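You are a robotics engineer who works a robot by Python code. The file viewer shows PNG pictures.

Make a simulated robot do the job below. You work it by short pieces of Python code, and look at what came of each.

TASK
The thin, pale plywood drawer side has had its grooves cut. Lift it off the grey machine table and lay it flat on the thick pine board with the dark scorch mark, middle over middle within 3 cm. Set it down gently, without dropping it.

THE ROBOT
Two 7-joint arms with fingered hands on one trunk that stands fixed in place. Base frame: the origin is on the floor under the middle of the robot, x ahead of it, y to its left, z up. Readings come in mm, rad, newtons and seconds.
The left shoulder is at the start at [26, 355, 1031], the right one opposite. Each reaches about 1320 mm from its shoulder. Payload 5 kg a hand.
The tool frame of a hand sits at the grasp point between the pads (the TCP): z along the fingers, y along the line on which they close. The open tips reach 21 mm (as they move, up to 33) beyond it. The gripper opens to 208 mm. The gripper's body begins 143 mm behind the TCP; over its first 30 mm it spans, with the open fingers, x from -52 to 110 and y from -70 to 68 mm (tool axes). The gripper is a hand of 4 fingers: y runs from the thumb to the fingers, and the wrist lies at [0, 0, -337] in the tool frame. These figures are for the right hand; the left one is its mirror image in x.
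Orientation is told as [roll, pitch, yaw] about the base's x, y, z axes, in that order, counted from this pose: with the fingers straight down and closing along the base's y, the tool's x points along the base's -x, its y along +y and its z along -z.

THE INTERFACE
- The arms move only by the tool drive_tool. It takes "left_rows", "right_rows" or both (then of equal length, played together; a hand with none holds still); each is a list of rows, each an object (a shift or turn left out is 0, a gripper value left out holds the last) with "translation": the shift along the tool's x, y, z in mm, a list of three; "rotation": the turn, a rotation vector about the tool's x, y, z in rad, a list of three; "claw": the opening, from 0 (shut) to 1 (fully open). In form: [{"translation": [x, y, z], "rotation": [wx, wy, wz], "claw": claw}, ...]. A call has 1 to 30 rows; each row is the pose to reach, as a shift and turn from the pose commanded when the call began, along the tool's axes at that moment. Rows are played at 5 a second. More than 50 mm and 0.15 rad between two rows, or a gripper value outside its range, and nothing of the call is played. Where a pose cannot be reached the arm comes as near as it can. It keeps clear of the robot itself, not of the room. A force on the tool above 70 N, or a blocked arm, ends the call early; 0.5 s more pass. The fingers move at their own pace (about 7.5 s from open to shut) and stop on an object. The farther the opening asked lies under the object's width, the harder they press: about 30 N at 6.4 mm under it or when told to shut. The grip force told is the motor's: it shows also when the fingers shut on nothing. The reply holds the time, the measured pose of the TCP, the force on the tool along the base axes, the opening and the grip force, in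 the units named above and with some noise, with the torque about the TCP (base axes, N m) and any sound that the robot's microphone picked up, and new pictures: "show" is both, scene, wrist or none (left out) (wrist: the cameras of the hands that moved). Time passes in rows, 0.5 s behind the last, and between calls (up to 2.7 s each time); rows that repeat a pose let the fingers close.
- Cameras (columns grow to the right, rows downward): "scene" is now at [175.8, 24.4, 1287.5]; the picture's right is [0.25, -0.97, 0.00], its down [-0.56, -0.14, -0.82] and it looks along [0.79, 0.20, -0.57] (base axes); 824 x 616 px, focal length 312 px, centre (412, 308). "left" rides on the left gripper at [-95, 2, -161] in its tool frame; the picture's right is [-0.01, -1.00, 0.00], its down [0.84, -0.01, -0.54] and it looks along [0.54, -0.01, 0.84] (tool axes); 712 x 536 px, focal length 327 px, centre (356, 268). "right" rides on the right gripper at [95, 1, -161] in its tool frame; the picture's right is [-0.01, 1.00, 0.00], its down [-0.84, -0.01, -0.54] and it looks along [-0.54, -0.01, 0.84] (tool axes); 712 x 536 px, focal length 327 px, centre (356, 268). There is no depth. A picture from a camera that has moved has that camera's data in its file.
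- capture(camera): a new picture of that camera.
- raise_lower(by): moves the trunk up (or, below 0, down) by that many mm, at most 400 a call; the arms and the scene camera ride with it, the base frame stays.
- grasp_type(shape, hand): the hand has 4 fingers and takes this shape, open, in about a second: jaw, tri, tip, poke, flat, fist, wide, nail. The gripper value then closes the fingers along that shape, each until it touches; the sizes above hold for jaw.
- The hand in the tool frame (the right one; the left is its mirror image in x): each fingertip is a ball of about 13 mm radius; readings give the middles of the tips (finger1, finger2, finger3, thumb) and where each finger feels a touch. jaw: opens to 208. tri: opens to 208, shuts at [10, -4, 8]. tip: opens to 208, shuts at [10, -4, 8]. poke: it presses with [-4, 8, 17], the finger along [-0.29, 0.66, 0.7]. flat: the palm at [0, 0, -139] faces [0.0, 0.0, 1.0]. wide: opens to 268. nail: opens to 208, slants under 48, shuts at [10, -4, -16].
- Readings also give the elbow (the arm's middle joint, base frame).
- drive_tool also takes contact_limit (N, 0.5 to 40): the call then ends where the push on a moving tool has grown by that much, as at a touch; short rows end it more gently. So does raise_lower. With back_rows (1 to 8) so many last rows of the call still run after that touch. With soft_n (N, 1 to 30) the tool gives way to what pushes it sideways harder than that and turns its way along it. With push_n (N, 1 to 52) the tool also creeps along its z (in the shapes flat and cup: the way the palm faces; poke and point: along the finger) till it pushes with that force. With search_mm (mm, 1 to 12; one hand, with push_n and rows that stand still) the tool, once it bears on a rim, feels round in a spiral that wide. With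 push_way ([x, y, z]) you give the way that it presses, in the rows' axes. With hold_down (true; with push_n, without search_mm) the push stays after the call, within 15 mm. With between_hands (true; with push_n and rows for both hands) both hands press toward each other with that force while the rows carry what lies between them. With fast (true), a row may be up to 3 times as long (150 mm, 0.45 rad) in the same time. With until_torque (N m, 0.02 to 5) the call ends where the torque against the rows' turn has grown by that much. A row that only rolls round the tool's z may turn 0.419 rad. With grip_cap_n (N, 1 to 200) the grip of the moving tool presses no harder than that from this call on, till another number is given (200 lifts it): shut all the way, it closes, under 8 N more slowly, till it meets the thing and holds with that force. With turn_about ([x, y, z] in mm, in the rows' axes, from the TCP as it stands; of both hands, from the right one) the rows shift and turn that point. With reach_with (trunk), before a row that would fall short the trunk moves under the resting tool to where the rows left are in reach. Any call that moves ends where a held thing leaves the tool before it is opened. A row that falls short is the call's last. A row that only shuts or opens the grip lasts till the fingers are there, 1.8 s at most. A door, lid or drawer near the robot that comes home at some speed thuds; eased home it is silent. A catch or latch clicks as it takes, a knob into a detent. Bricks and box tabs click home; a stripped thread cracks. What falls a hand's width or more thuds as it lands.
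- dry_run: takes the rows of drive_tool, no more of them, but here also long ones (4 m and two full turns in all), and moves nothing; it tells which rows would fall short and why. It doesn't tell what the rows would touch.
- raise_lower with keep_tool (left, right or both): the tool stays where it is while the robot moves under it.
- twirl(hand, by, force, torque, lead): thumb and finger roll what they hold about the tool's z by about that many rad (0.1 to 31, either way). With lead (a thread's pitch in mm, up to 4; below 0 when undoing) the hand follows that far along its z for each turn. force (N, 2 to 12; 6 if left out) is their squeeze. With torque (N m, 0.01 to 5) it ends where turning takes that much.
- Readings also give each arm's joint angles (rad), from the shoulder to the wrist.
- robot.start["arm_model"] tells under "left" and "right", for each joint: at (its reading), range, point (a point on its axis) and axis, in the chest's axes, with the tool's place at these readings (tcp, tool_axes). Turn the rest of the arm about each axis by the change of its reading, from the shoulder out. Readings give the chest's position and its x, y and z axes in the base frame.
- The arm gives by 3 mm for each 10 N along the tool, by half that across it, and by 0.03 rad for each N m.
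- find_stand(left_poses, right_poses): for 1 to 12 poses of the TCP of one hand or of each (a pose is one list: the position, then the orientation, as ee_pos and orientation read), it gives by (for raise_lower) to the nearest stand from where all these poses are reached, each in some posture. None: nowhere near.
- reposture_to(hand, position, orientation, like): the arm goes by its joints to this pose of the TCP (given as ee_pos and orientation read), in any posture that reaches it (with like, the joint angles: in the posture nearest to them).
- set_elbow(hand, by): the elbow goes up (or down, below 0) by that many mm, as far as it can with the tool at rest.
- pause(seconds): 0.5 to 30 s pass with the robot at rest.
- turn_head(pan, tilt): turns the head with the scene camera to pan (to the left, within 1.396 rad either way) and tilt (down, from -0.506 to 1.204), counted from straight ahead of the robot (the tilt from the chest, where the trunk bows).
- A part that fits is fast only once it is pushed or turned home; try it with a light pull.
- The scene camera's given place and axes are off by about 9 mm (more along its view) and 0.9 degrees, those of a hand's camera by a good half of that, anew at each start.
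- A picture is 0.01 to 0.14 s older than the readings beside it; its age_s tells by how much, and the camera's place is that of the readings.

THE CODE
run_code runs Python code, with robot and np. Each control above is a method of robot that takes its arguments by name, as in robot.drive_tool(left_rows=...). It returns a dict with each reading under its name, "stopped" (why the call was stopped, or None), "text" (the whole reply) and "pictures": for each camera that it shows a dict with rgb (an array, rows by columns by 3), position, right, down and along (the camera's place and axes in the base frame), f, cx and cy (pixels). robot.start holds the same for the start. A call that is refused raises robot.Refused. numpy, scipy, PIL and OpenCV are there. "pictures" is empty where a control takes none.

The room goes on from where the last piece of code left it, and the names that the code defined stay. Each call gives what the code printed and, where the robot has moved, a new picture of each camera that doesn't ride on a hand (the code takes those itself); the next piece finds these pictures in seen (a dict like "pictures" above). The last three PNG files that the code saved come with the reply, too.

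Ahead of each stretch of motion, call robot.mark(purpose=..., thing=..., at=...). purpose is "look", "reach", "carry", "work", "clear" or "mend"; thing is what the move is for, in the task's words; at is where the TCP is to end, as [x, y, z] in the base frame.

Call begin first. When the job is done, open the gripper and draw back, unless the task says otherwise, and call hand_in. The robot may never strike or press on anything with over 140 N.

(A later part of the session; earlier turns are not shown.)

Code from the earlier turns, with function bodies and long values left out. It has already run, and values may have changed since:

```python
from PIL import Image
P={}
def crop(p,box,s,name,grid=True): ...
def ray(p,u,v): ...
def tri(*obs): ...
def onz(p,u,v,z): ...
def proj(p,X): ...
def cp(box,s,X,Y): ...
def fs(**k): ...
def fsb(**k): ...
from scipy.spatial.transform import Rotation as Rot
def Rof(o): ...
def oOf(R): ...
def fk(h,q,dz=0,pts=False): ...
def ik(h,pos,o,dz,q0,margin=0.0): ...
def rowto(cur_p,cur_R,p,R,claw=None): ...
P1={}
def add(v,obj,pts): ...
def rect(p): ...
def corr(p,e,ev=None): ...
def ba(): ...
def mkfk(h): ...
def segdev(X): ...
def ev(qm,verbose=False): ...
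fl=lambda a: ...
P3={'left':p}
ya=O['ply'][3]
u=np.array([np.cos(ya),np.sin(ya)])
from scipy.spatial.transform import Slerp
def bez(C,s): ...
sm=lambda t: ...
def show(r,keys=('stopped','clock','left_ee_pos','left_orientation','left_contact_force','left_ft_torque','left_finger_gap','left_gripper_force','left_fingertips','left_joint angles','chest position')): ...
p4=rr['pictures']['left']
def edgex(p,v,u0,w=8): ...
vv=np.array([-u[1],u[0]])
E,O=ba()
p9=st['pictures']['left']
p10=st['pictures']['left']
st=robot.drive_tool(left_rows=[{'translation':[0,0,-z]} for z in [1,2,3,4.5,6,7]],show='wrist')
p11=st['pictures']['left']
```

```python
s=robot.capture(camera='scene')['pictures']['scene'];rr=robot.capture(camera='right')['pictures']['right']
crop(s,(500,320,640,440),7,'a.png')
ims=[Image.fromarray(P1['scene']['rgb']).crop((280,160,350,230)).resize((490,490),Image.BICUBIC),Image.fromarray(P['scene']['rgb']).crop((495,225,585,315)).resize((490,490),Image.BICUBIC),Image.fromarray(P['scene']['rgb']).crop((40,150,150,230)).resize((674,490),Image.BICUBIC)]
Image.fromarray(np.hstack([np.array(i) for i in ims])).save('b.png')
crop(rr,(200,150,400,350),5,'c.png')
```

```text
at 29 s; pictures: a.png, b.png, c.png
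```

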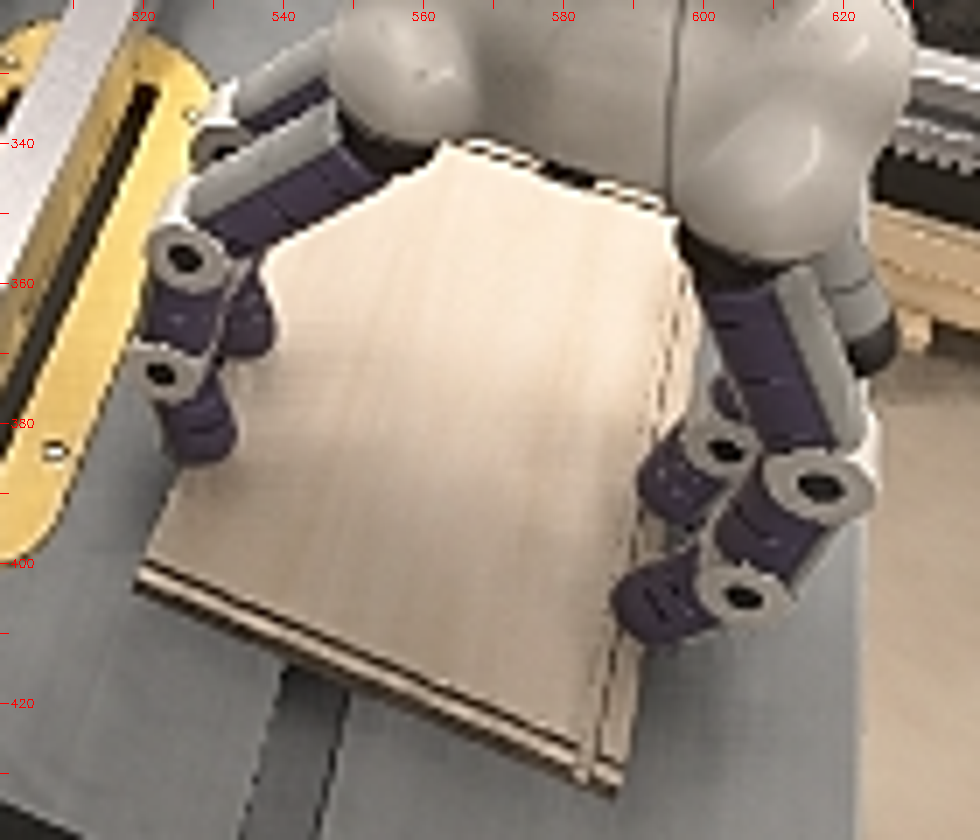

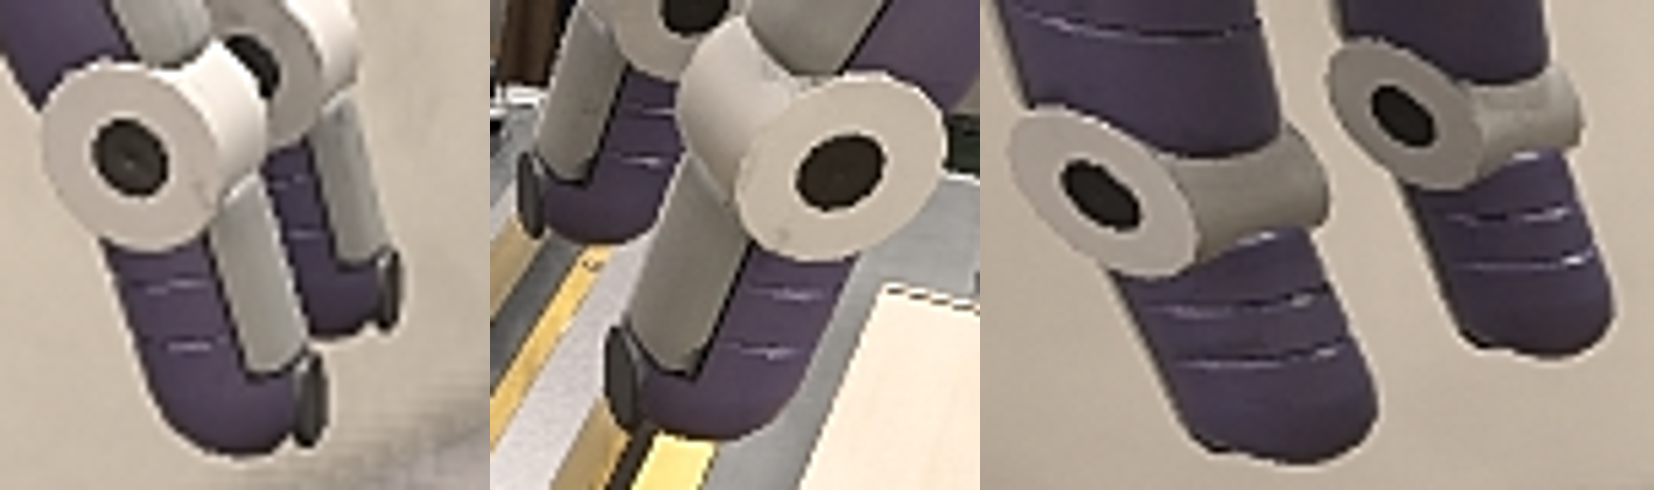

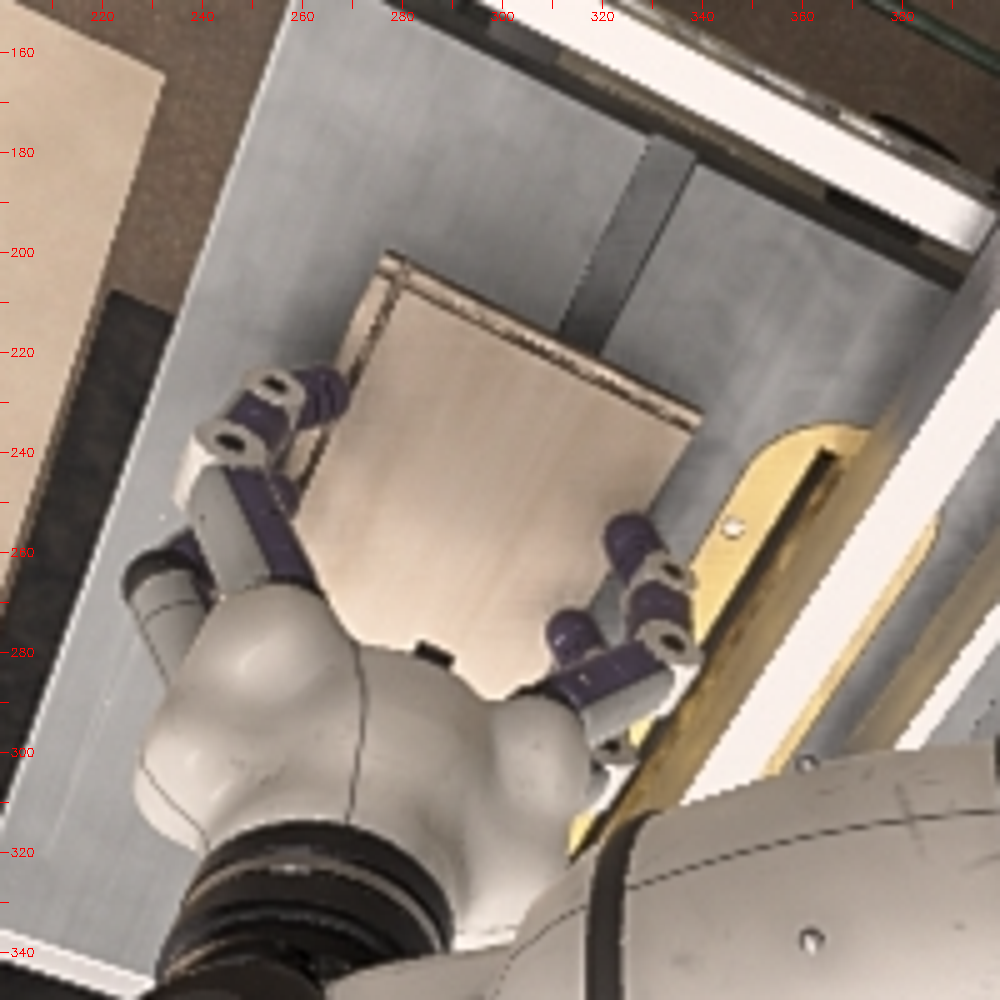

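```python
st=robot.pause(seconds=0.6);show(st)
```

```text
clock: 29.9
left_ee_pos: [750.1, -215.4, 909.6]
left_orientation: [0.002, 0.002, -0.317]
left_contact_force: [0.6, 1.5, 4.6]
left_mean force: [0.28, 2.54, 4.27]
left_ft_torque: [0.06, -0.04, 0.08]
left_finger_gap: 116.7
left_gripper_force: 14.0
left_shape: jaw
left_fingertips: [[-29.2, 71.0, 9.5], [28.7, 71.8, 8.6], [29.0, -73.4, 9.5], [-29.0, -70.1, 8.3]]
left_touch: [[-24.6, 73.1, 23.3], [35.0, 74.0, 23.4], [24.5, -75.8, 22.9], [-35.2, -76.6, 21.3]]
left_joint angles: [1.604, -0.269, -1.597, 0.827, -1.524, 1.569, -0.791]
left_elbow: [501.3, 184.0, 1247.7]
chest position: [-0.4, -0.1, 1230.8]
stopped None
at 30 s; pictures: scene
```

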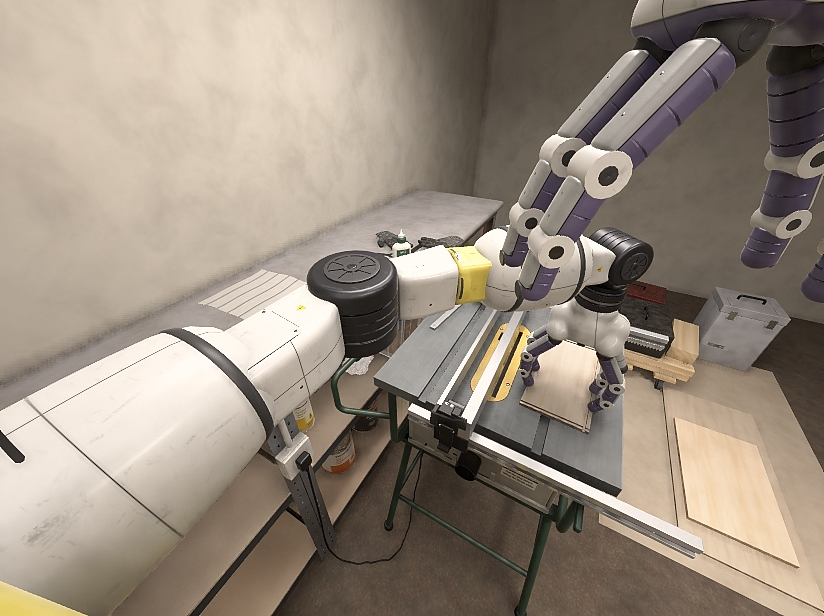

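```python
cs=corr(P1['scene'],E['scene']);cs0=corr(P['scene'],E['scene']);cr=corr(P1['right'],E['right']);cr0=corr(P['right'],E['right']);cl1=corr(P1['left'],E['left']);c3=corr(P3['left'],E['left']);c4=corr(p4,E['left'])
crop(P['scene'],(470,340,810,530),4,'a.png')
crop(p4,(215,340,545,420),4,'b.png')
crop(P3['left'],(300,215,580,285),5,'c.png')
```

```text
at 30 s; pictures: a.png, b.png, c.png
```

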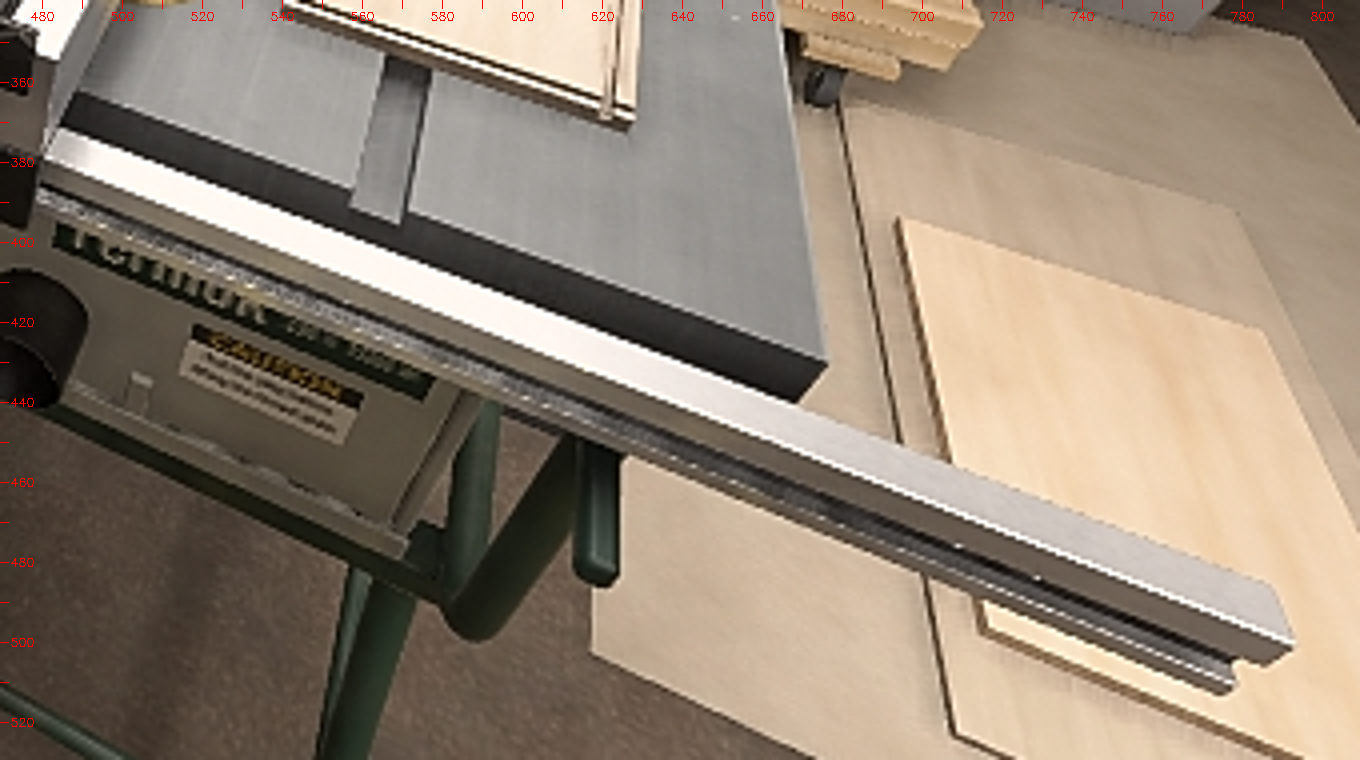

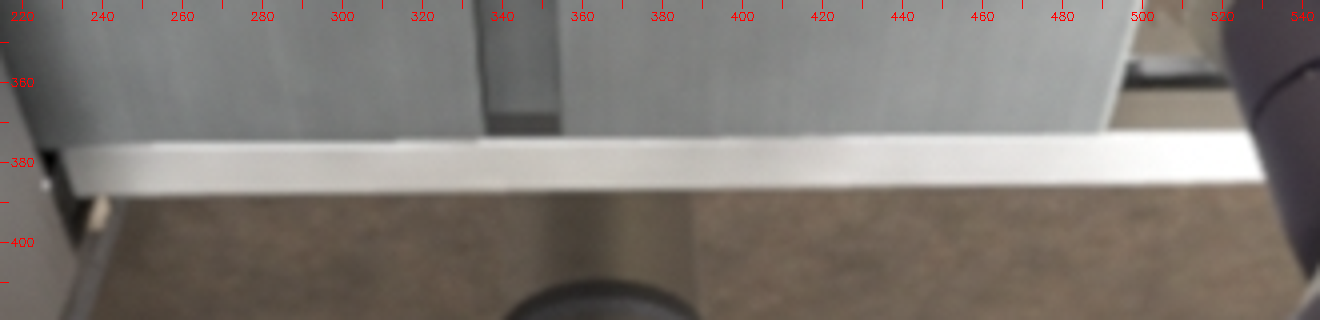

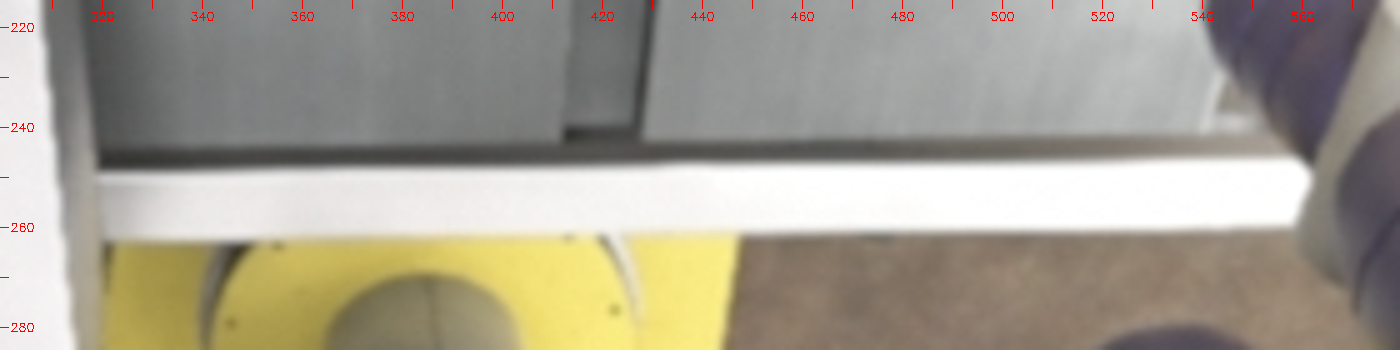

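```python
c0=O['ply'][:2]
def uv(X): return np.array([(X[:2]-c0)@u,(X[:2]-c0)@vv,X[2]])
b=(470,340)
ZT=882
print('table corner',uv(onz(cs0,*cp(b,4,828,361),ZT)),uv(onz(cl1,*cp((600,0),5,308,843),ZT)),uv(onz(c3,*cp((300,215),5,1208,134),ZT)),uv(onz(c4,*cp((215,340),4,1108,131),ZT)))
X,e=tri((cs0,*cp(b,4,828,361)),(cl1,*cp((600,0),5,308,843)),(c3,*cp((300,215),5,1208,134)));print(uv(X),e)
print('edge left',uv(onz(cs0,*cp(b,4,75,92),ZT)),uv(onz(c3,*cp((300,215),5,200,148),ZT)))
print('slot',uv(onz(c3,*cp((300,215),5,563,143),ZT)),uv(onz(c3,*cp((300,215),5,642,142),ZT)))
for s_,l_ in [((1261,584),(430,1003)),((1295,641),(383,1047))]:
    X,e=tri((cs0,*cp(b,4,*s_)),(cl1,*cp((600,0),5,*l_)));print('rail end',uv(X),e)
for z in [850,860,865,870,875]:
    print(z,'rear',uv(onz(cs0,*cp(b,4,380,240),z)),uv(onz(c3,*cp((300,215),5,600,164),z)),'front',uv(onz(cs0,*cp(b,4,380,287),z)),uv(onz(c3,*cp((300,215),5,600,236),z)),uv(onz(c4,*cp((215,340),4,520,192),z)))
```

```text
table corner [-239.24 -142.73  882.  ] [-240.29 -146.3   882.  ] [-239.03 -144.38  882.  ] [-238.38 -144.08  882.  ]
[-239.66 -143.89  882.72] [np.float64(1.3639258446067148), np.float64(1.6238348844827326), np.float64(0.9234767481601464)]
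edge left [-251.24  142.7   882.  ] [-248.68  115.29  882.  ]
slot [-245.2    21.23  882.  ] [-244.47    0.84  882.  ]
rail end [-252.13 -263.56  872.21] [np.float64(1.9619077950747972), np.float64(1.9619077950745685)]
rail end [-274.95 -263.05  876.26] [np.float64(0.9290390340319836), np.float64(0.9290390340318938)]
850 rear [-235.21    5.    850.  ] [-268.71    3.63  850.  ] front [-260.98    0.68  850.  ] [-292.56    0.69  850.  ] [-308.54   14.12  850.  ]
860 rear [-245.15    5.97  860.  ] [-263.23    5.9   860.  ] front [-270.34    1.74  860.  ] [-286.5     3.03  860.  ] [-295.38   13.62  860.  ]
865 rear [-250.12    6.45  865.  ] [-260.49    7.04  865.  ] front [-275.02    2.28  865.  ] [-283.46    4.2   865.  ] [-288.81   13.37  865.  ]
870 rear [-255.09    6.94  870.  ] [-257.76    8.17  870.  ] front [-279.7     2.81  870.  ] [-280.43    5.37  870.  ] [-282.23   13.12  870.  ]
875 rear [-260.06    7.42  875.  ] [-255.02    9.31  875.  ] front [-284.38    3.34  875.  ] [-277.4     6.55  875.  ] [-275.65   12.87  875.  ]
at 30 s; pictures: none, as the robot has not moved
```

```python
pw=robot.capture(camera='left')['pictures']['left'];cw=corr(pw,E['left'])
crop(pw,(245,315,470,425),5,'a.png')
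print('near corners',uv(onz(cw,262.3,349,890)),uv(onz(cw,450.3,352,890)))
cur=np.array(st['left_ee_pos']);curR=Rof(st['left_orientation']);print('tcp',uv(cur))
yt=ya+0.033;ut=np.array([np.cos(yt),np.sin(yt)]);vt=np.array([-ut[1],ut[0]])
edge=c0-244.2*u-8*vv
cB=edge+20*ut
pS=np.r_[cB-53*ut,cur[2]+0.8];pG=np.r_[cB-65*ut,893]
yp=O['pine'][3];up=np.array([np.cos(yp),np.sin(yp)]);pP=np.r_[O['pine'][:2]-65*up,975]
print(pS,pG,pP)
Rt=Rof([0,0,yt])
for fw in [0,50,100]:
    rows=[rowto(cur,curR,pS,Rt),rowto(cur,curR,pG,Rt),rowto(cur,curR,pG+[0,0,15],Rt),rowto(cur,curR,pG+np.r_[fw*ut,110],Rt),rowto(cur,curR,[620,150,1030],Rof([0,0,0.5])),rowto(cur,curR,pP,Rof([0,0,yp]))]
    print(fw,robot.dry_run(left_rows=rows)['text'].split('\n')[0])
```

```text
near corners [-152.     75.51  890.  ] [-151.53  -76.61  890.  ]
tcp [-52.89   2.33 909.6 ]
[ 533.59 -155.75  910.4 ] [ 522.08 -152.36  893.  ] [611.11 484.12 975.  ]
0 every row is in reach
50 every row is in reach
100 every row is in reach
at 30 s; pictures: scene, a.png
```

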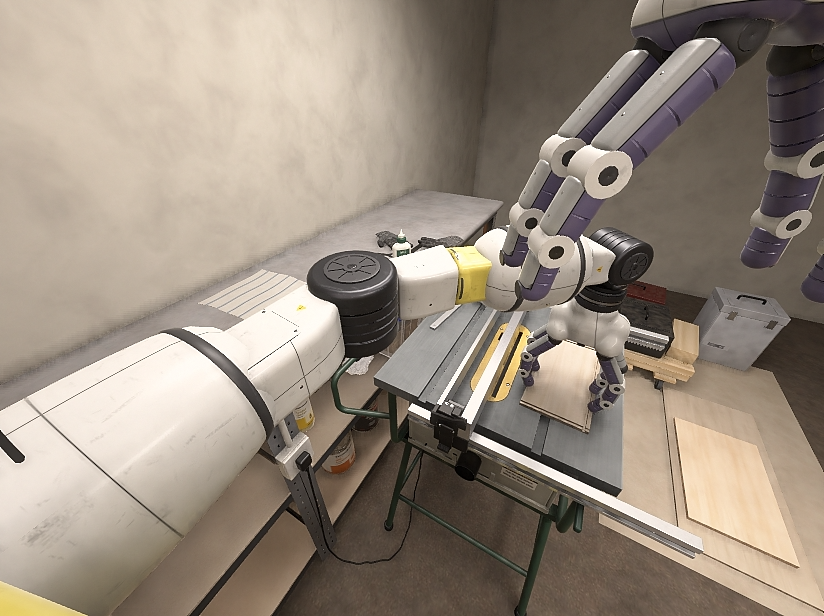

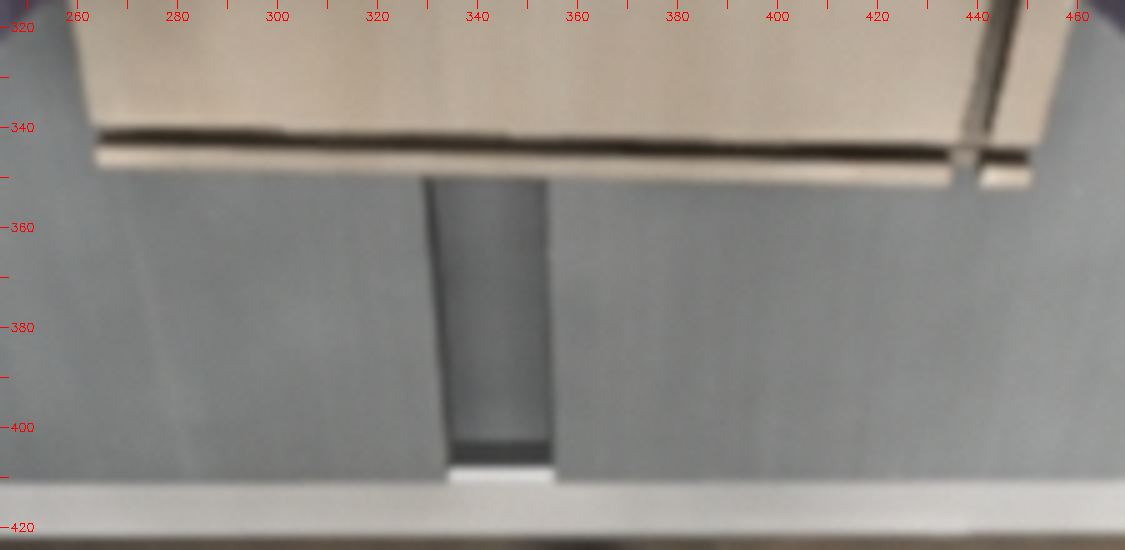

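```python
robot.mark(purpose="work",thing="plywood drawer side",at=fl(pS))
n=13;sl=Slerp([0,1],Rot.from_matrix([curR,Rt]))
pS=np.r_[edge+21*ut-53*ut,cur[2]+0.5]
rows=[rowto(cur,curR,cur+(pS-cur)*sm(t),sl(sm(t)).as_matrix()) for t in np.arange(1,n+1)/n]
st=robot.drive_tool(left_rows=rows,show='wrist');show(st)
p12=robot.capture(camera='left')['pictures']['left'];Image.fromarray(p12['rgb']).save('left12.png')
```

```text
clock: 32.8
left_ee_pos: [533.6, -158.0, 909.8]
left_orientation: [0.0, -0.016, -0.284]
left_contact_force: [2.5, -0.6, 4.6]
left_ft_torque: [0.05, -0.29, -0.05]
left_finger_gap: 117.1
left_gripper_force: 30.0
left_shape: jaw
left_fingertips: [[-29.2, 71.0, 9.5], [27.9, 71.2, 9.3], [29.0, -73.4, 9.5], [-29.0, -70.5, 9.3]]
left_touch: [[-24.4, 73.1, 22.3], [35.4, 72.9, 22.8], [23.1, -76.4, 22.6], [-35.0, -77.2, 22.6]]
left_joint angles: [1.625, -0.005, -1.595, 1.644, -1.532, 1.539, -0.206]
left_elbow: [530.2, 313.4, 1258.9]
left joints allow a turn about the tool's z of: [2.793, -3.142]
chest position: [-0.3, -0.2, 1230.8]
stopped None
at 33 s; pictures: scene, left12.png
```

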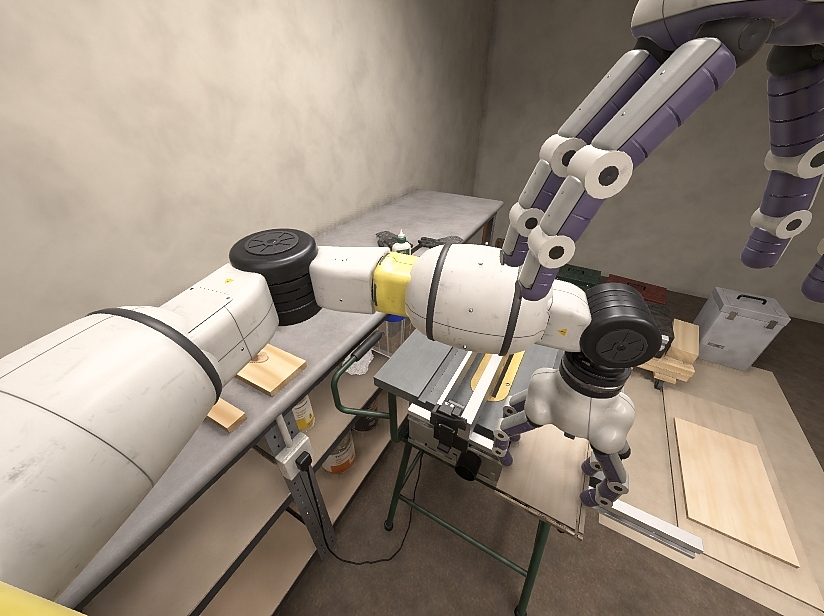

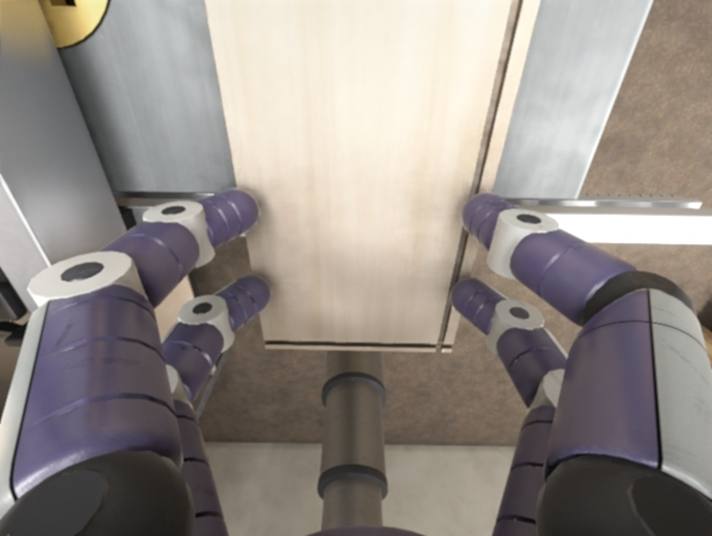

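```python
cw=corr(p12,E['left'])
cur=np.array(st['left_ee_pos']);curR=Rof(st['left_orientation'])
def tv(X): return np.array([(X[:2]-cur[:2])@ut,(X[:2]-cur[:2])@vt,X[2]])
def edgey(p,uu,v0,w=5,ch=None):
    g=p['rgb'].astype(float);a=g[:,uu-3:uu+4].mean((1,2))
    seg=a[int(v0)-w:int(v0)+w+1];d=np.abs(np.diff(seg));k=d.argmax();lo=max(0,k-2);hi=min(len(d),k+3)
    return int(v0)-w+1+(np.arange(lo,hi)*d[lo:hi]).sum()/d[lo:hi].sum()
for uu,v0 in [(130,191),(160,191),(190,191),(520,197),(560,198)]:
    y=edgey(p12,uu,v0,3);print(uu,y,tv(onz(cw,uu,y,881)))
print('near corners',tv(onz(cw,265.5,350,890)),tv(onz(cw,452,353,890)))
for v in [10,70,130,170]:
    a=edgex(p12,v,205+v*(265-205)/350);b=edgex(p12,v,540+v*(452-540)/353,4)
    print(tv(onz(cw,a,v+.5,890)),tv(onz(cw,b,v+.5,890)))
print('fence base',tv(onz(cw,112,190,881)))
print('edge by earlier fit',tv(np.r_[edge,881]))
crop(p12,(90,165,290,255),5,'a.png');crop(p12,(440,170,712,260),4,'b.png')
s=robot.capture(camera='scene')['pictures']['scene'];crop(s,(460,400,650,560),5,'c.png')
```

```text
130 191.5362106803219 [ 29.27 142.73 881.  ]
160 191.92758430071862 [ 29.37 124.12 881.  ]
190 192.20909090909092 [ 29.53 105.49 881.  ]
520 198.00392927308448 [ 29.62 -99.64 881.  ]
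560 198.90182328190744 [  29.5  -124.65  881.  ]
near corners [-96.57  72.72 890.  ] [-96.53 -76.58 890.  ]
[118.25  71.99 890.  ] [120.62 -78.61 890.  ]
[ 94.85  72.16 890.  ] [ 97.34 -78.29 890.  ]
[ 67.26  72.28 890.  ] [ 69.87 -77.94 890.  ]
[ 45.93  72.37 890.  ] [ 48.64 -77.56 890.  ]
fence base [ 30.05 153.58 881.  ]
edge by earlier fit [ 32.35   2.15 881.  ]
at 33 s; pictures: a.png, b.png, c.png
```

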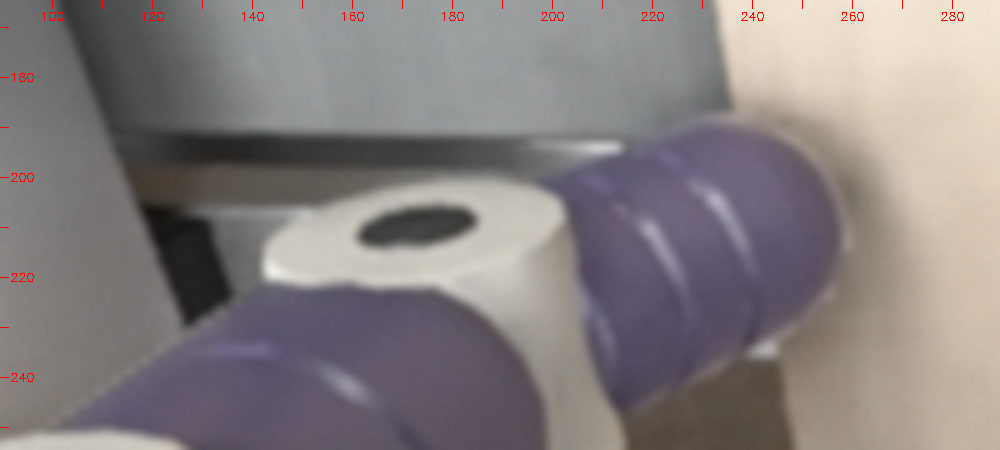

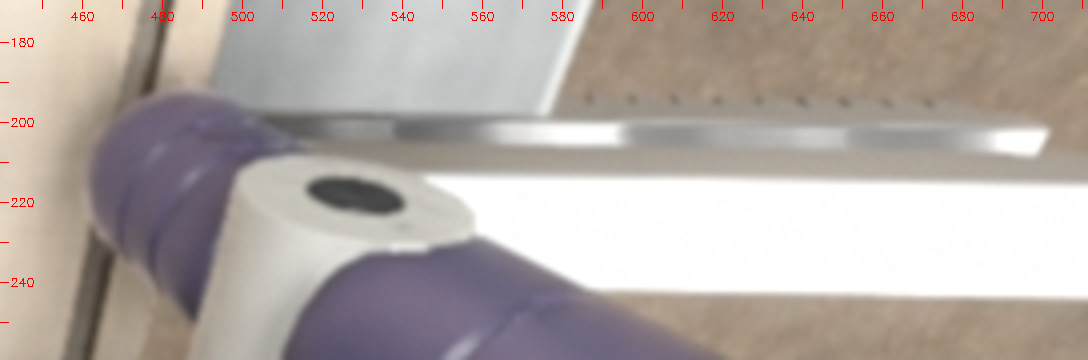

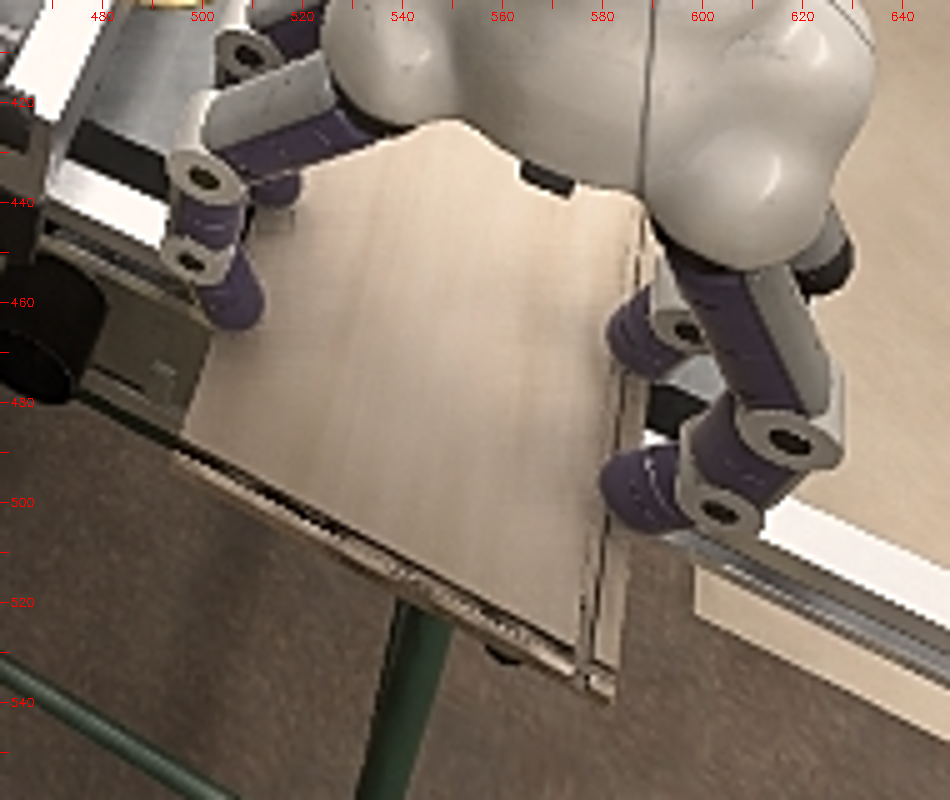

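```python
pG=np.r_[cur[:2]-15*ut-2.3*vt,892.5];cB=cur[:2]+53.4*ut-2.6*vt;ref=cur.copy()
robot.mark(purpose="reach",thing="plywood drawer side",at=fl(pG))
st=robot.drive_tool(left_rows=[{'translation':[0,0,-1.3]},{'translation':[0,0,-1.3],'claw':160/208}],show='wrist');show(st)
p13=robot.capture(camera='left')['pictures']['left'];Image.fromarray(p13['rgb']).save('left13.png')
```

```text
clock: 34.4
left_ee_pos: [533.8, -157.8, 909.2]
left_orientation: [-0.004, -0.003, -0.286]
left_contact_force: [-0.5, 0.9, 0.3]
left_ft_torque: [0.03, 0.02, -0.02]
left_finger_gap: 160.8
left_gripper_force: 0.0
left_shape: jaw
left_fingertips: [[-28.4, 93.4, 8.1], [29.5, 93.0, 8.3], [29.4, -92.6, 7.7], [-29.2, -93.2, 8.0]]
left_joint angles: [1.621, -0.005, -1.592, 1.637, -1.524, 1.543, -0.213]
left_elbow: [529.3, 314.4, 1258.5]
left joints allow a turn about the tool's z of: [2.793, -3.142]
chest position: [-0.3, -0.2, 1230.8]
stopped None
at 34 s; pictures: scene, left13.png
```

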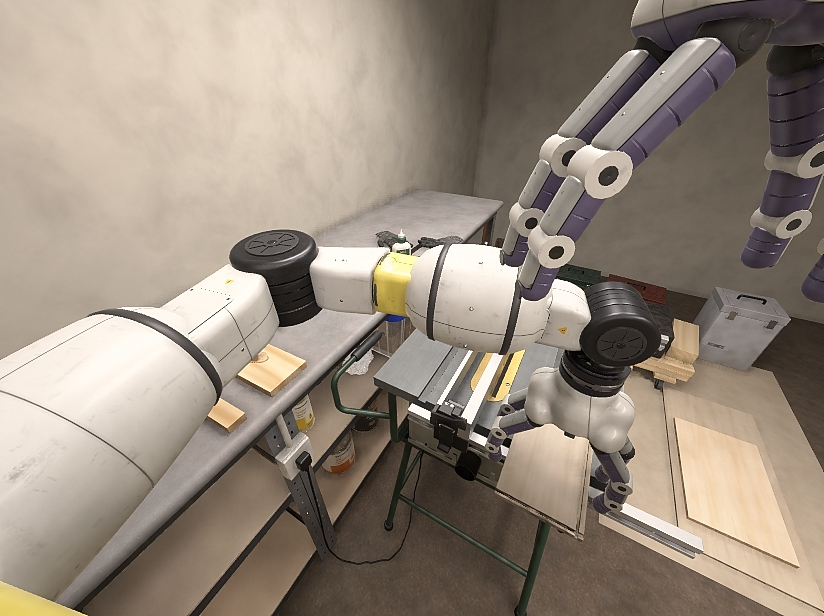

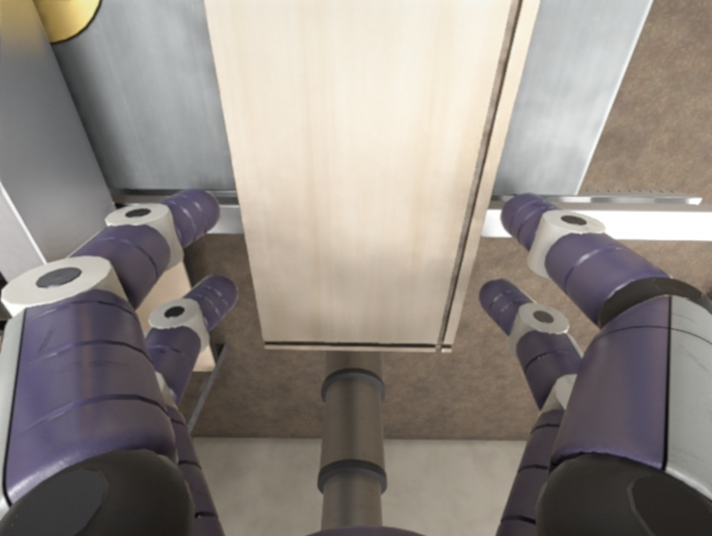

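```python
cw=corr(p13,E['left'])
cur=np.array(st['left_ee_pos']);curR=Rof(st['left_orientation'])
for uu,v0 in [(130,189),(160,189),(570,194)]:
    y=edgey(p13,uu,v0,3);print(uu,y,tv(onz(cw,uu,y,881)))
for v in [10,130,260,330]:
    a=edgex(p13,v,204+v*(265-204)/350);b=edgex(p13,v,540+v*(452-540)/353,4)
    print(tv(onz(cw,a,v+.5,890)),tv(onz(cw,b,v+.5,890)))
Rt=Rof([0,0,yt-0.002])
pts=[np.r_[cur[:2]+0.5*(pG[:2]-cur[:2]),908.5],np.r_[cur[:2]+0.9*(pG[:2]-cur[:2]),905]]+[np.r_[pG[:2],z] for z in [900,896,894,892.5]]
st=robot.drive_tool(left_rows=[rowto(cur,curR,p_,Rt) for p_ in pts],contact_limit=3,show='wrist');show(st)
p14=robot.capture(camera='left')['pictures']['left'];Image.fromarray(p14['rgb']).save('left14.png')
```

```text
130 188.8423019431988 [ 30.09 142.92 881.  ]
160 189.1793893129771 [ 30.18 124.35 881.  ]
570 196.3672391017173 [  29.71 -131.47  881.  ]
[117.7   72.45 890.  ] [120.04 -78.66 890.  ]
[ 66.57  73.15 890.  ] [ 68.99 -78.3  890.  ]
[-15.22  73.91 890.  ] [-12.69 -77.68 890.  ]
[-78.64  74.35 890.  ] [-76.03 -77.07 890.  ]
clock: 36.3
left_ee_pos: [519.6, -156.0, 892.7]
left_orientation: [0.004, 0.002, -0.283]
left_contact_force: [0.3, -0.7, 1.0]
left_ft_torque: [0.02, 0.05, 0.01]
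left_finger_gap: 160.2
left_gripper_force: 0.1
left_shape: jaw
left_fingertips: [[-28.4, 93.4, 8.1], [29.5, 93.0, 8.3], [29.4, -92.6, 7.7], [-29.2, -93.2, 8.0]]
left_joint angles: [1.607, -0.009, -1.609, 1.665, -1.538, 1.532, -0.182]
left_elbow: [526.2, 314.1, 1249.7]
left joints allow a turn about the tool's z of: [2.793, -3.142]
chest position: [-0.3, -0.2, 1230.8]
stopped None
at 36 s; pictures: scene, left14.png
```

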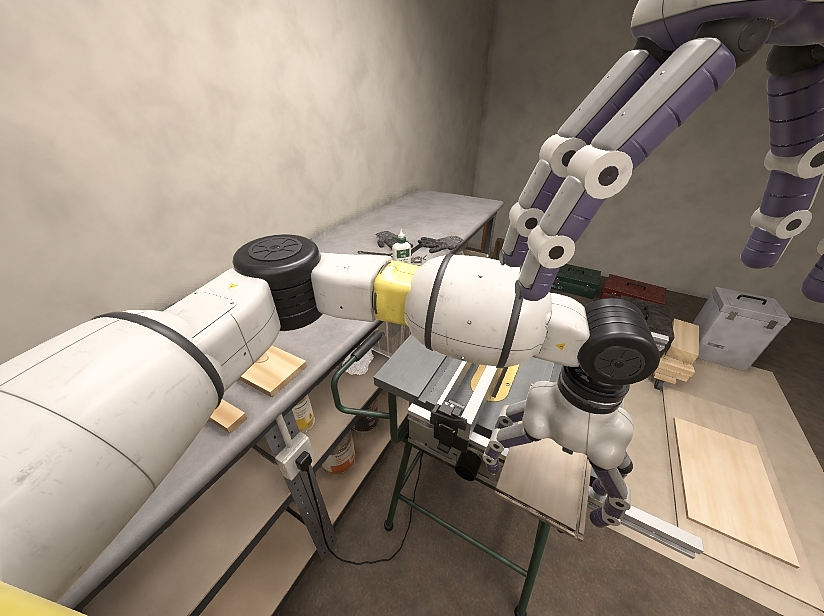

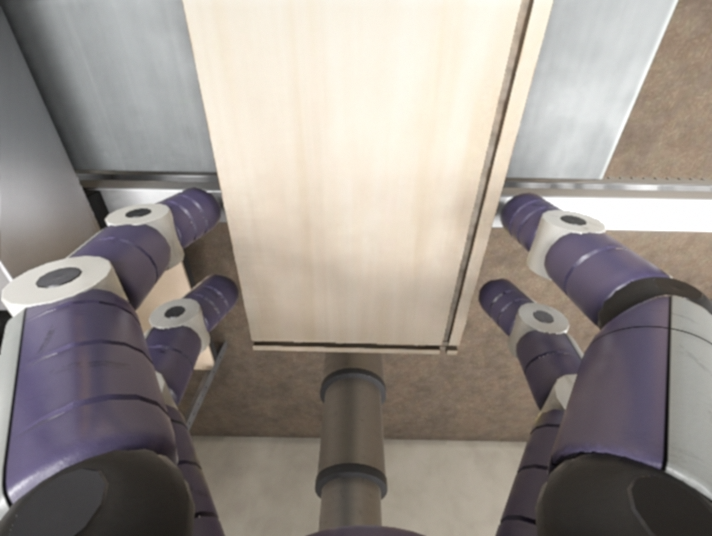

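```python
row={'rotation':[0.003,0,0.003],'claw':0.0}
st=robot.drive_tool(left_rows=[row]*4,show='wrist');show(st)
p15=robot.capture(camera='left')['pictures']['left'];Image.fromarray(p15['rgb']).save('left15.png')
```

```text
clock: 37.5
left_ee_pos: [517.9, -155.3, 895.0]
left_orientation: [0.0, -0.002, -0.288]
left_contact_force: [0.9, -0.3, 0.5]
left_mean force: [0.03, -0.1, 0.09]
left_ft_torque: [-0.06, -0.01, 0.02]
left_finger_gap: 144.1
left_gripper_force: 30.0
left_shape: jaw
left_fingertips: [[-28.8, 84.0, 8.5], [29.1, 84.1, 8.6], [28.2, -85.1, 8.5], [-29.7, -85.3, 8.8]]
left_touch: [[-29.0, 74.1, 7.7], [30.1, 75.8, 8.5], [28.6, -74.8, 7.8], [-30.0, -76.5, 8.4]]
left_joint angles: [1.607, -0.003, -1.607, 1.672, -1.539, 1.529, -0.185]
left_elbow: [527.2, 316.1, 1249.9]
left joints allow a turn about the tool's z of: [2.793, -3.142]
chest position: [-0.2, -0.1, 1230.8]
stopped None
at 37 s; pictures: scene, left15.png
```

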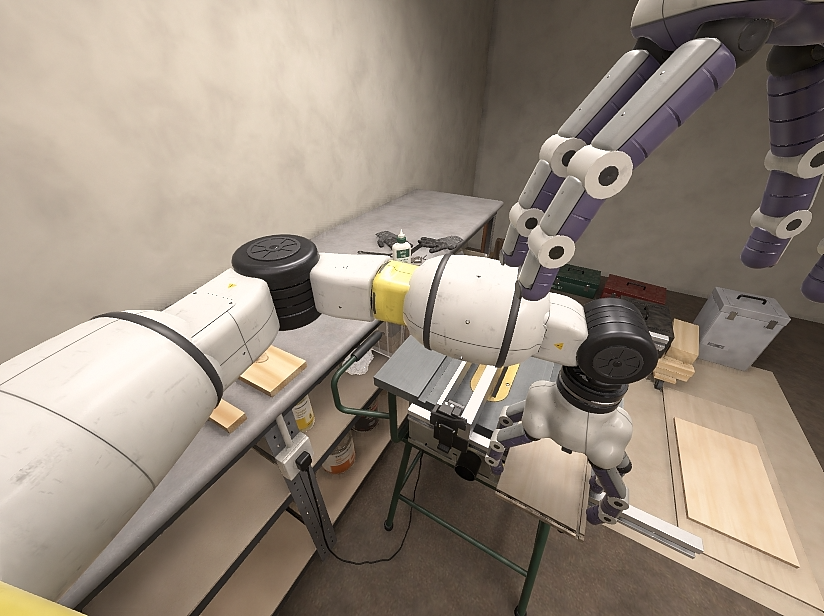

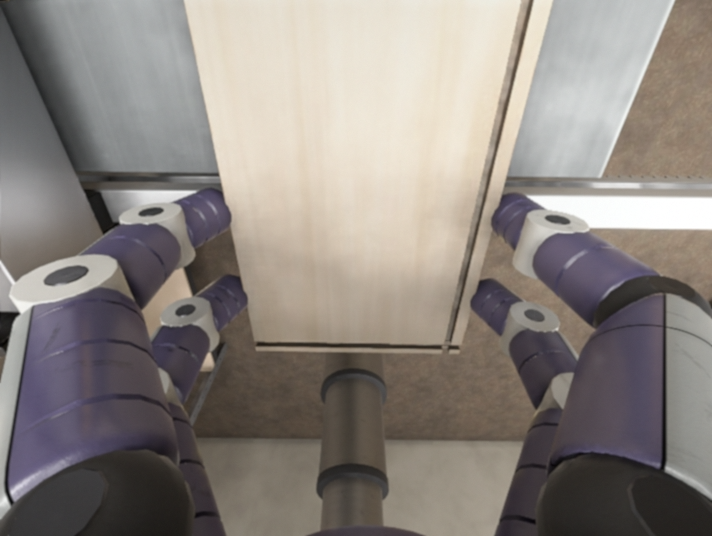

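```python
pP=np.r_[O['pine'][:2]-68*up,955]
robot.mark(purpose="carry",thing="plywood drawer side",at=fl(pP))
st=robot.drive_tool(left_rows=[{'translation':[-x,0,-z]} for x,z in [(0,2),(0,7),(0,14),(3,21),(6,25)]],show='wrist');show(st)
p16=robot.capture(camera='left')['pictures']['left'];Image.fromarray(p16['rgb']).save('left16.png')
def inhand(p):
    out=[]
    for v in [5,80,160,260,330]:
        a=edgex(p,v,185+v*(256-185)/351,7);b=edgex(p,v,553+v*(459-553)/354,5);out.append((a,b,b-a))
    print(np.array(out).T,[round(edgey(p,uu,352.5,3),2) for uu in (280,410)])
inhand(p15);inhand(p16)
```

```text
clock: 38.9
left_ee_pos: [522.9, -158.0, 917.7]
left_orientation: [0.001, 0.005, -0.291]
left_contact_force: [-0.2, -0.2, -2.0]
left_ft_torque: [0.0, 0.18, 0.0]
left_finger_gap: 142.4
left_gripper_force: 29.9
left_shape: jaw
left_fingertips: [[-28.8, 84.0, 8.5], [29.1, 84.1, 8.6], [28.2, -85.1, 8.5], [-28.8, -84.7, 8.8]]
left_touch: [[-28.5, 73.5, 7.9], [29.9, 75.0, 8.6], [28.9, -74.7, 7.6], [-30.2, -77.0, 9.5]]
left_joint angles: [1.63, -0.009, -1.581, 1.646, -1.508, 1.557, -0.206]
left_elbow: [526.7, 316.2, 1263.6]
left joints allow a turn about the tool's z of: [2.793, -3.142]
chest position: [-0.1, -0.3, 1230.8]
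stopped None
[[184.93 200.25 216.79 237.41 252.2 ]
 [551.76 531.75 510.57 483.71 465.54]
 [366.83 331.5  293.79 246.31 213.34]] [np.float64(351.16), np.float64(353.19)]
[[186.41 201.37 217.31 237.26 251.72]
 [549.38 530.   509.2  483.45 466.  ]
 [362.97 328.63 291.89 246.2  214.28]] [np.float64(352.36), np.float64(350.37)]
at 39 s; pictures: scene, left16.png
```

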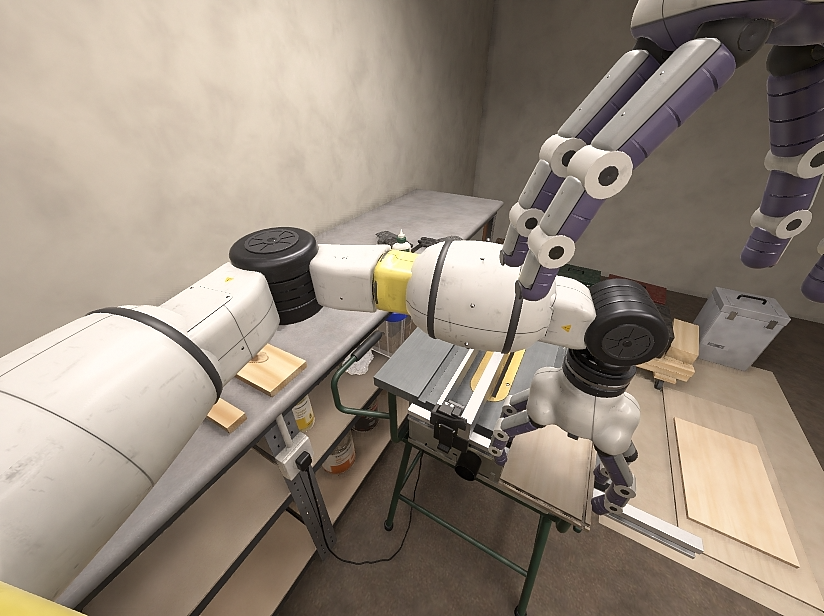

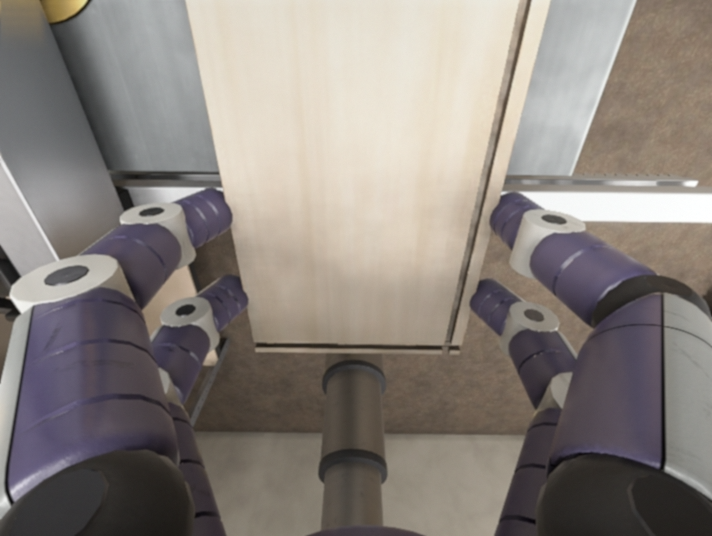

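```python
cur=np.array(st['left_ee_pos']);curR=Rof(st['left_orientation'])
cw=corr(p16,E['left'])
zt=cur[2]-3.5
nl=onz(cw,256,352.3,zt);nr=onz(cw,460,355,zt);print('near end in tool',curR.T@(nl-cur),curR.T@(nr-cur),np.linalg.norm(nl-nr))
print('brush',onz(cs,337,298,925),onz(cs,297,318,925),onz(cs,268,316,980))
hover=np.r_[O['pine'][:2]-68.5*up,985]
C=[cur,cur+[60,-22,95],[625,-215,1090],[670,150,1020],[612,470,1075],hover]
S_=np.linspace(0,1,400);X=np.array([bez(C,s) for s in S_]);L=np.r_[0,np.cumsum(np.linalg.norm(np.diff(X,axis=0),axis=1))]
n=28;path=[]
cmdR=Rof([0.001,0.0,-0.290])
for t in np.arange(1,n+1)/n:
    f=sm(t);p_=bez(C,np.interp(f*L[-1],L,S_));w=sm(np.clip((f-0.12)/0.85,0,1))
    path.append((p_,Rof([0,-0.018*min(1,f*3),-0.29+(yp+0.29)*w])))
rows=[rowto(cur,cmdR,p_,R_) for p_,R_ in path]
corn=np.array([[-218,75,17],[-218,-75,17],[82,75,13],[82,-75,13],[-29,98,23],[29,98,23]])
prev=(cur,cmdR)
for p_,R_ in path:
    K=p_+corn@R_.T;fv=(K[:,:2]-[559,-7])@vt
    print(p_.round(),round(oOf(R_)[2],2),'step',round(np.linalg.norm(p_-prev[0])),round(Rot.from_matrix(prev[1].T@R_).magnitude(),3),'to fence',fv.max().round(),'low',K[:,2].min().round(),'farR',K[1].round());prev=(p_,R_)
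print(robot.dry_run(left_rows=rows)['text'])
```

```text
near end in tool [82.47 75.08  3.99] [ 82.27 -76.68   3.83] 151.75791685945123
brush [955.84 466.21 925.  ] [824.79 538.45 925.  ] [751.1  572.22 980.  ]
[ 524. -159.  920.] -0.29 step 3 0.001 to fence -57.0 low 897.0 farR [ 712. -293.  903.]
[ 529. -160.  927.] -0.29 step 8 0.001 to fence -57.0 low 904.0 farR [ 716. -294.  910.]
[ 536. -163.  938.] -0.29 step 14 0.001 to fence -58.0 low 915.0 farR [ 723. -297.  922.]
[ 546. -166.  953.] -0.29 step 18 0.001 to fence -58.0 low 930.0 farR [ 733. -300.  937.]
[ 558. -167.  972.] -0.29 step 22 0.002 to fence -55.0 low 949.0 farR [ 745. -301.  956.]
[ 573. -162.  993.] -0.29 step 26 0.002 to fence -46.0 low 970.0 farR [ 760. -296.  977.]
[ 588. -145. 1012.] -0.28 step 29 0.009 to fence -26.0 low 989.0 farR [ 776. -278.  997.]
[ 600. -118. 1025.] -0.25 step 32 0.03 to fence 4.0 low 1002.0 farR [ 793. -245. 1011.]
[ 610.  -85. 1034.] -0.2 step 35 0.053 to fence 39.0 low 1010.0 farR [ 809. -202. 1020.]
[ 617.  -49. 1039.] -0.12 step 37 0.077 to fence 86.0 low 1016.0 farR [ 824. -150. 1026.]
[ 622.  -11. 1043.] -0.02 step 39 0.1 to fence 144.0 low 1019.0 farR [ 839.  -90. 1030.]
[ 626.   29. 1045.] 0.1 step 40 0.12 to fence 205.0 low 1021.0 farR [ 851.  -24. 1032.]
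[ 629.   70. 1046.] 0.23 step 41 0.136 to fence 268.0 low 1022.0 farR [ 859.   48. 1033.]
[ 631.  112. 1046.] 0.38 step 42 0.146 to fence 328.0 low 1023.0 farR [ 861.  123. 1033.]
[ 632.  153. 1046.] 0.53 step 42 0.15 to fence 385.0 low 1022.0 farR [ 858.  199. 1033.]
[ 632.  194. 1045.] 0.68 step 41 0.147 to fence 436.0 low 1022.0 farR [ 849.  273. 1032.]
[ 631.  235. 1044.] 0.82 step 40 0.139 to fence 481.0 low 1020.0 farR [ 835.  342. 1031.]
[ 630.  273. 1042.] 0.94 step 39 0.126 to fence 520.0 low 1019.0 farR [ 819.  406. 1029.]
[ 628.  311. 1040.] 1.05 step 37 0.108 to fence 554.0 low 1016.0 farR [ 802.  463. 1027.]
[ 626.  346. 1037.] 1.14 step 35 0.088 to fence 584.0 low 1014.0 farR [ 785.  512. 1024.]
[ 623.  378. 1033.] 1.21 step 33 0.067 to fence 611.0 low 1010.0 farR [ 771.  555. 1020.]
[ 620.  407. 1029.] 1.25 step 30 0.047 to fence 635.0 low 1005.0 farR [ 759.  591. 1016.]
[ 617.  432. 1023.] 1.28 step 26 0.029 to fence 656.0 low 999.0 farR [ 751.  620. 1010.]
[ 614.  453. 1015.] 1.3 step 22 0.014 to fence 676.0 low 992.0 farR [ 746.  643. 1002.]
[ 612.  469. 1006.] 1.3 step 18 0.004 to fence 691.0 low 982.0 farR [743. 659. 993.]
[611. 477. 996.] 1.3 step 13 0.0 to fence 699.0 low 972.0 farR [741. 668. 983.]
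[610. 480. 988.] 1.3 step 8 0.0 to fence 701.0 low 964.0 farR [741. 671. 975.]
[610. 481. 985.] 1.3 step 3 0.0 to fence 702.0 low 961.0 farR [741. 671. 972.]
every row is in reach
left fingertips at the last pose, as now bent (base frame): [[538.0, 531.0, 976.0], [523.0, 476.0, 974.0], [685.0, 430.0, 975.0], [701.0, 486.0, 975.0]]
at 39 s; pictures: scene
```

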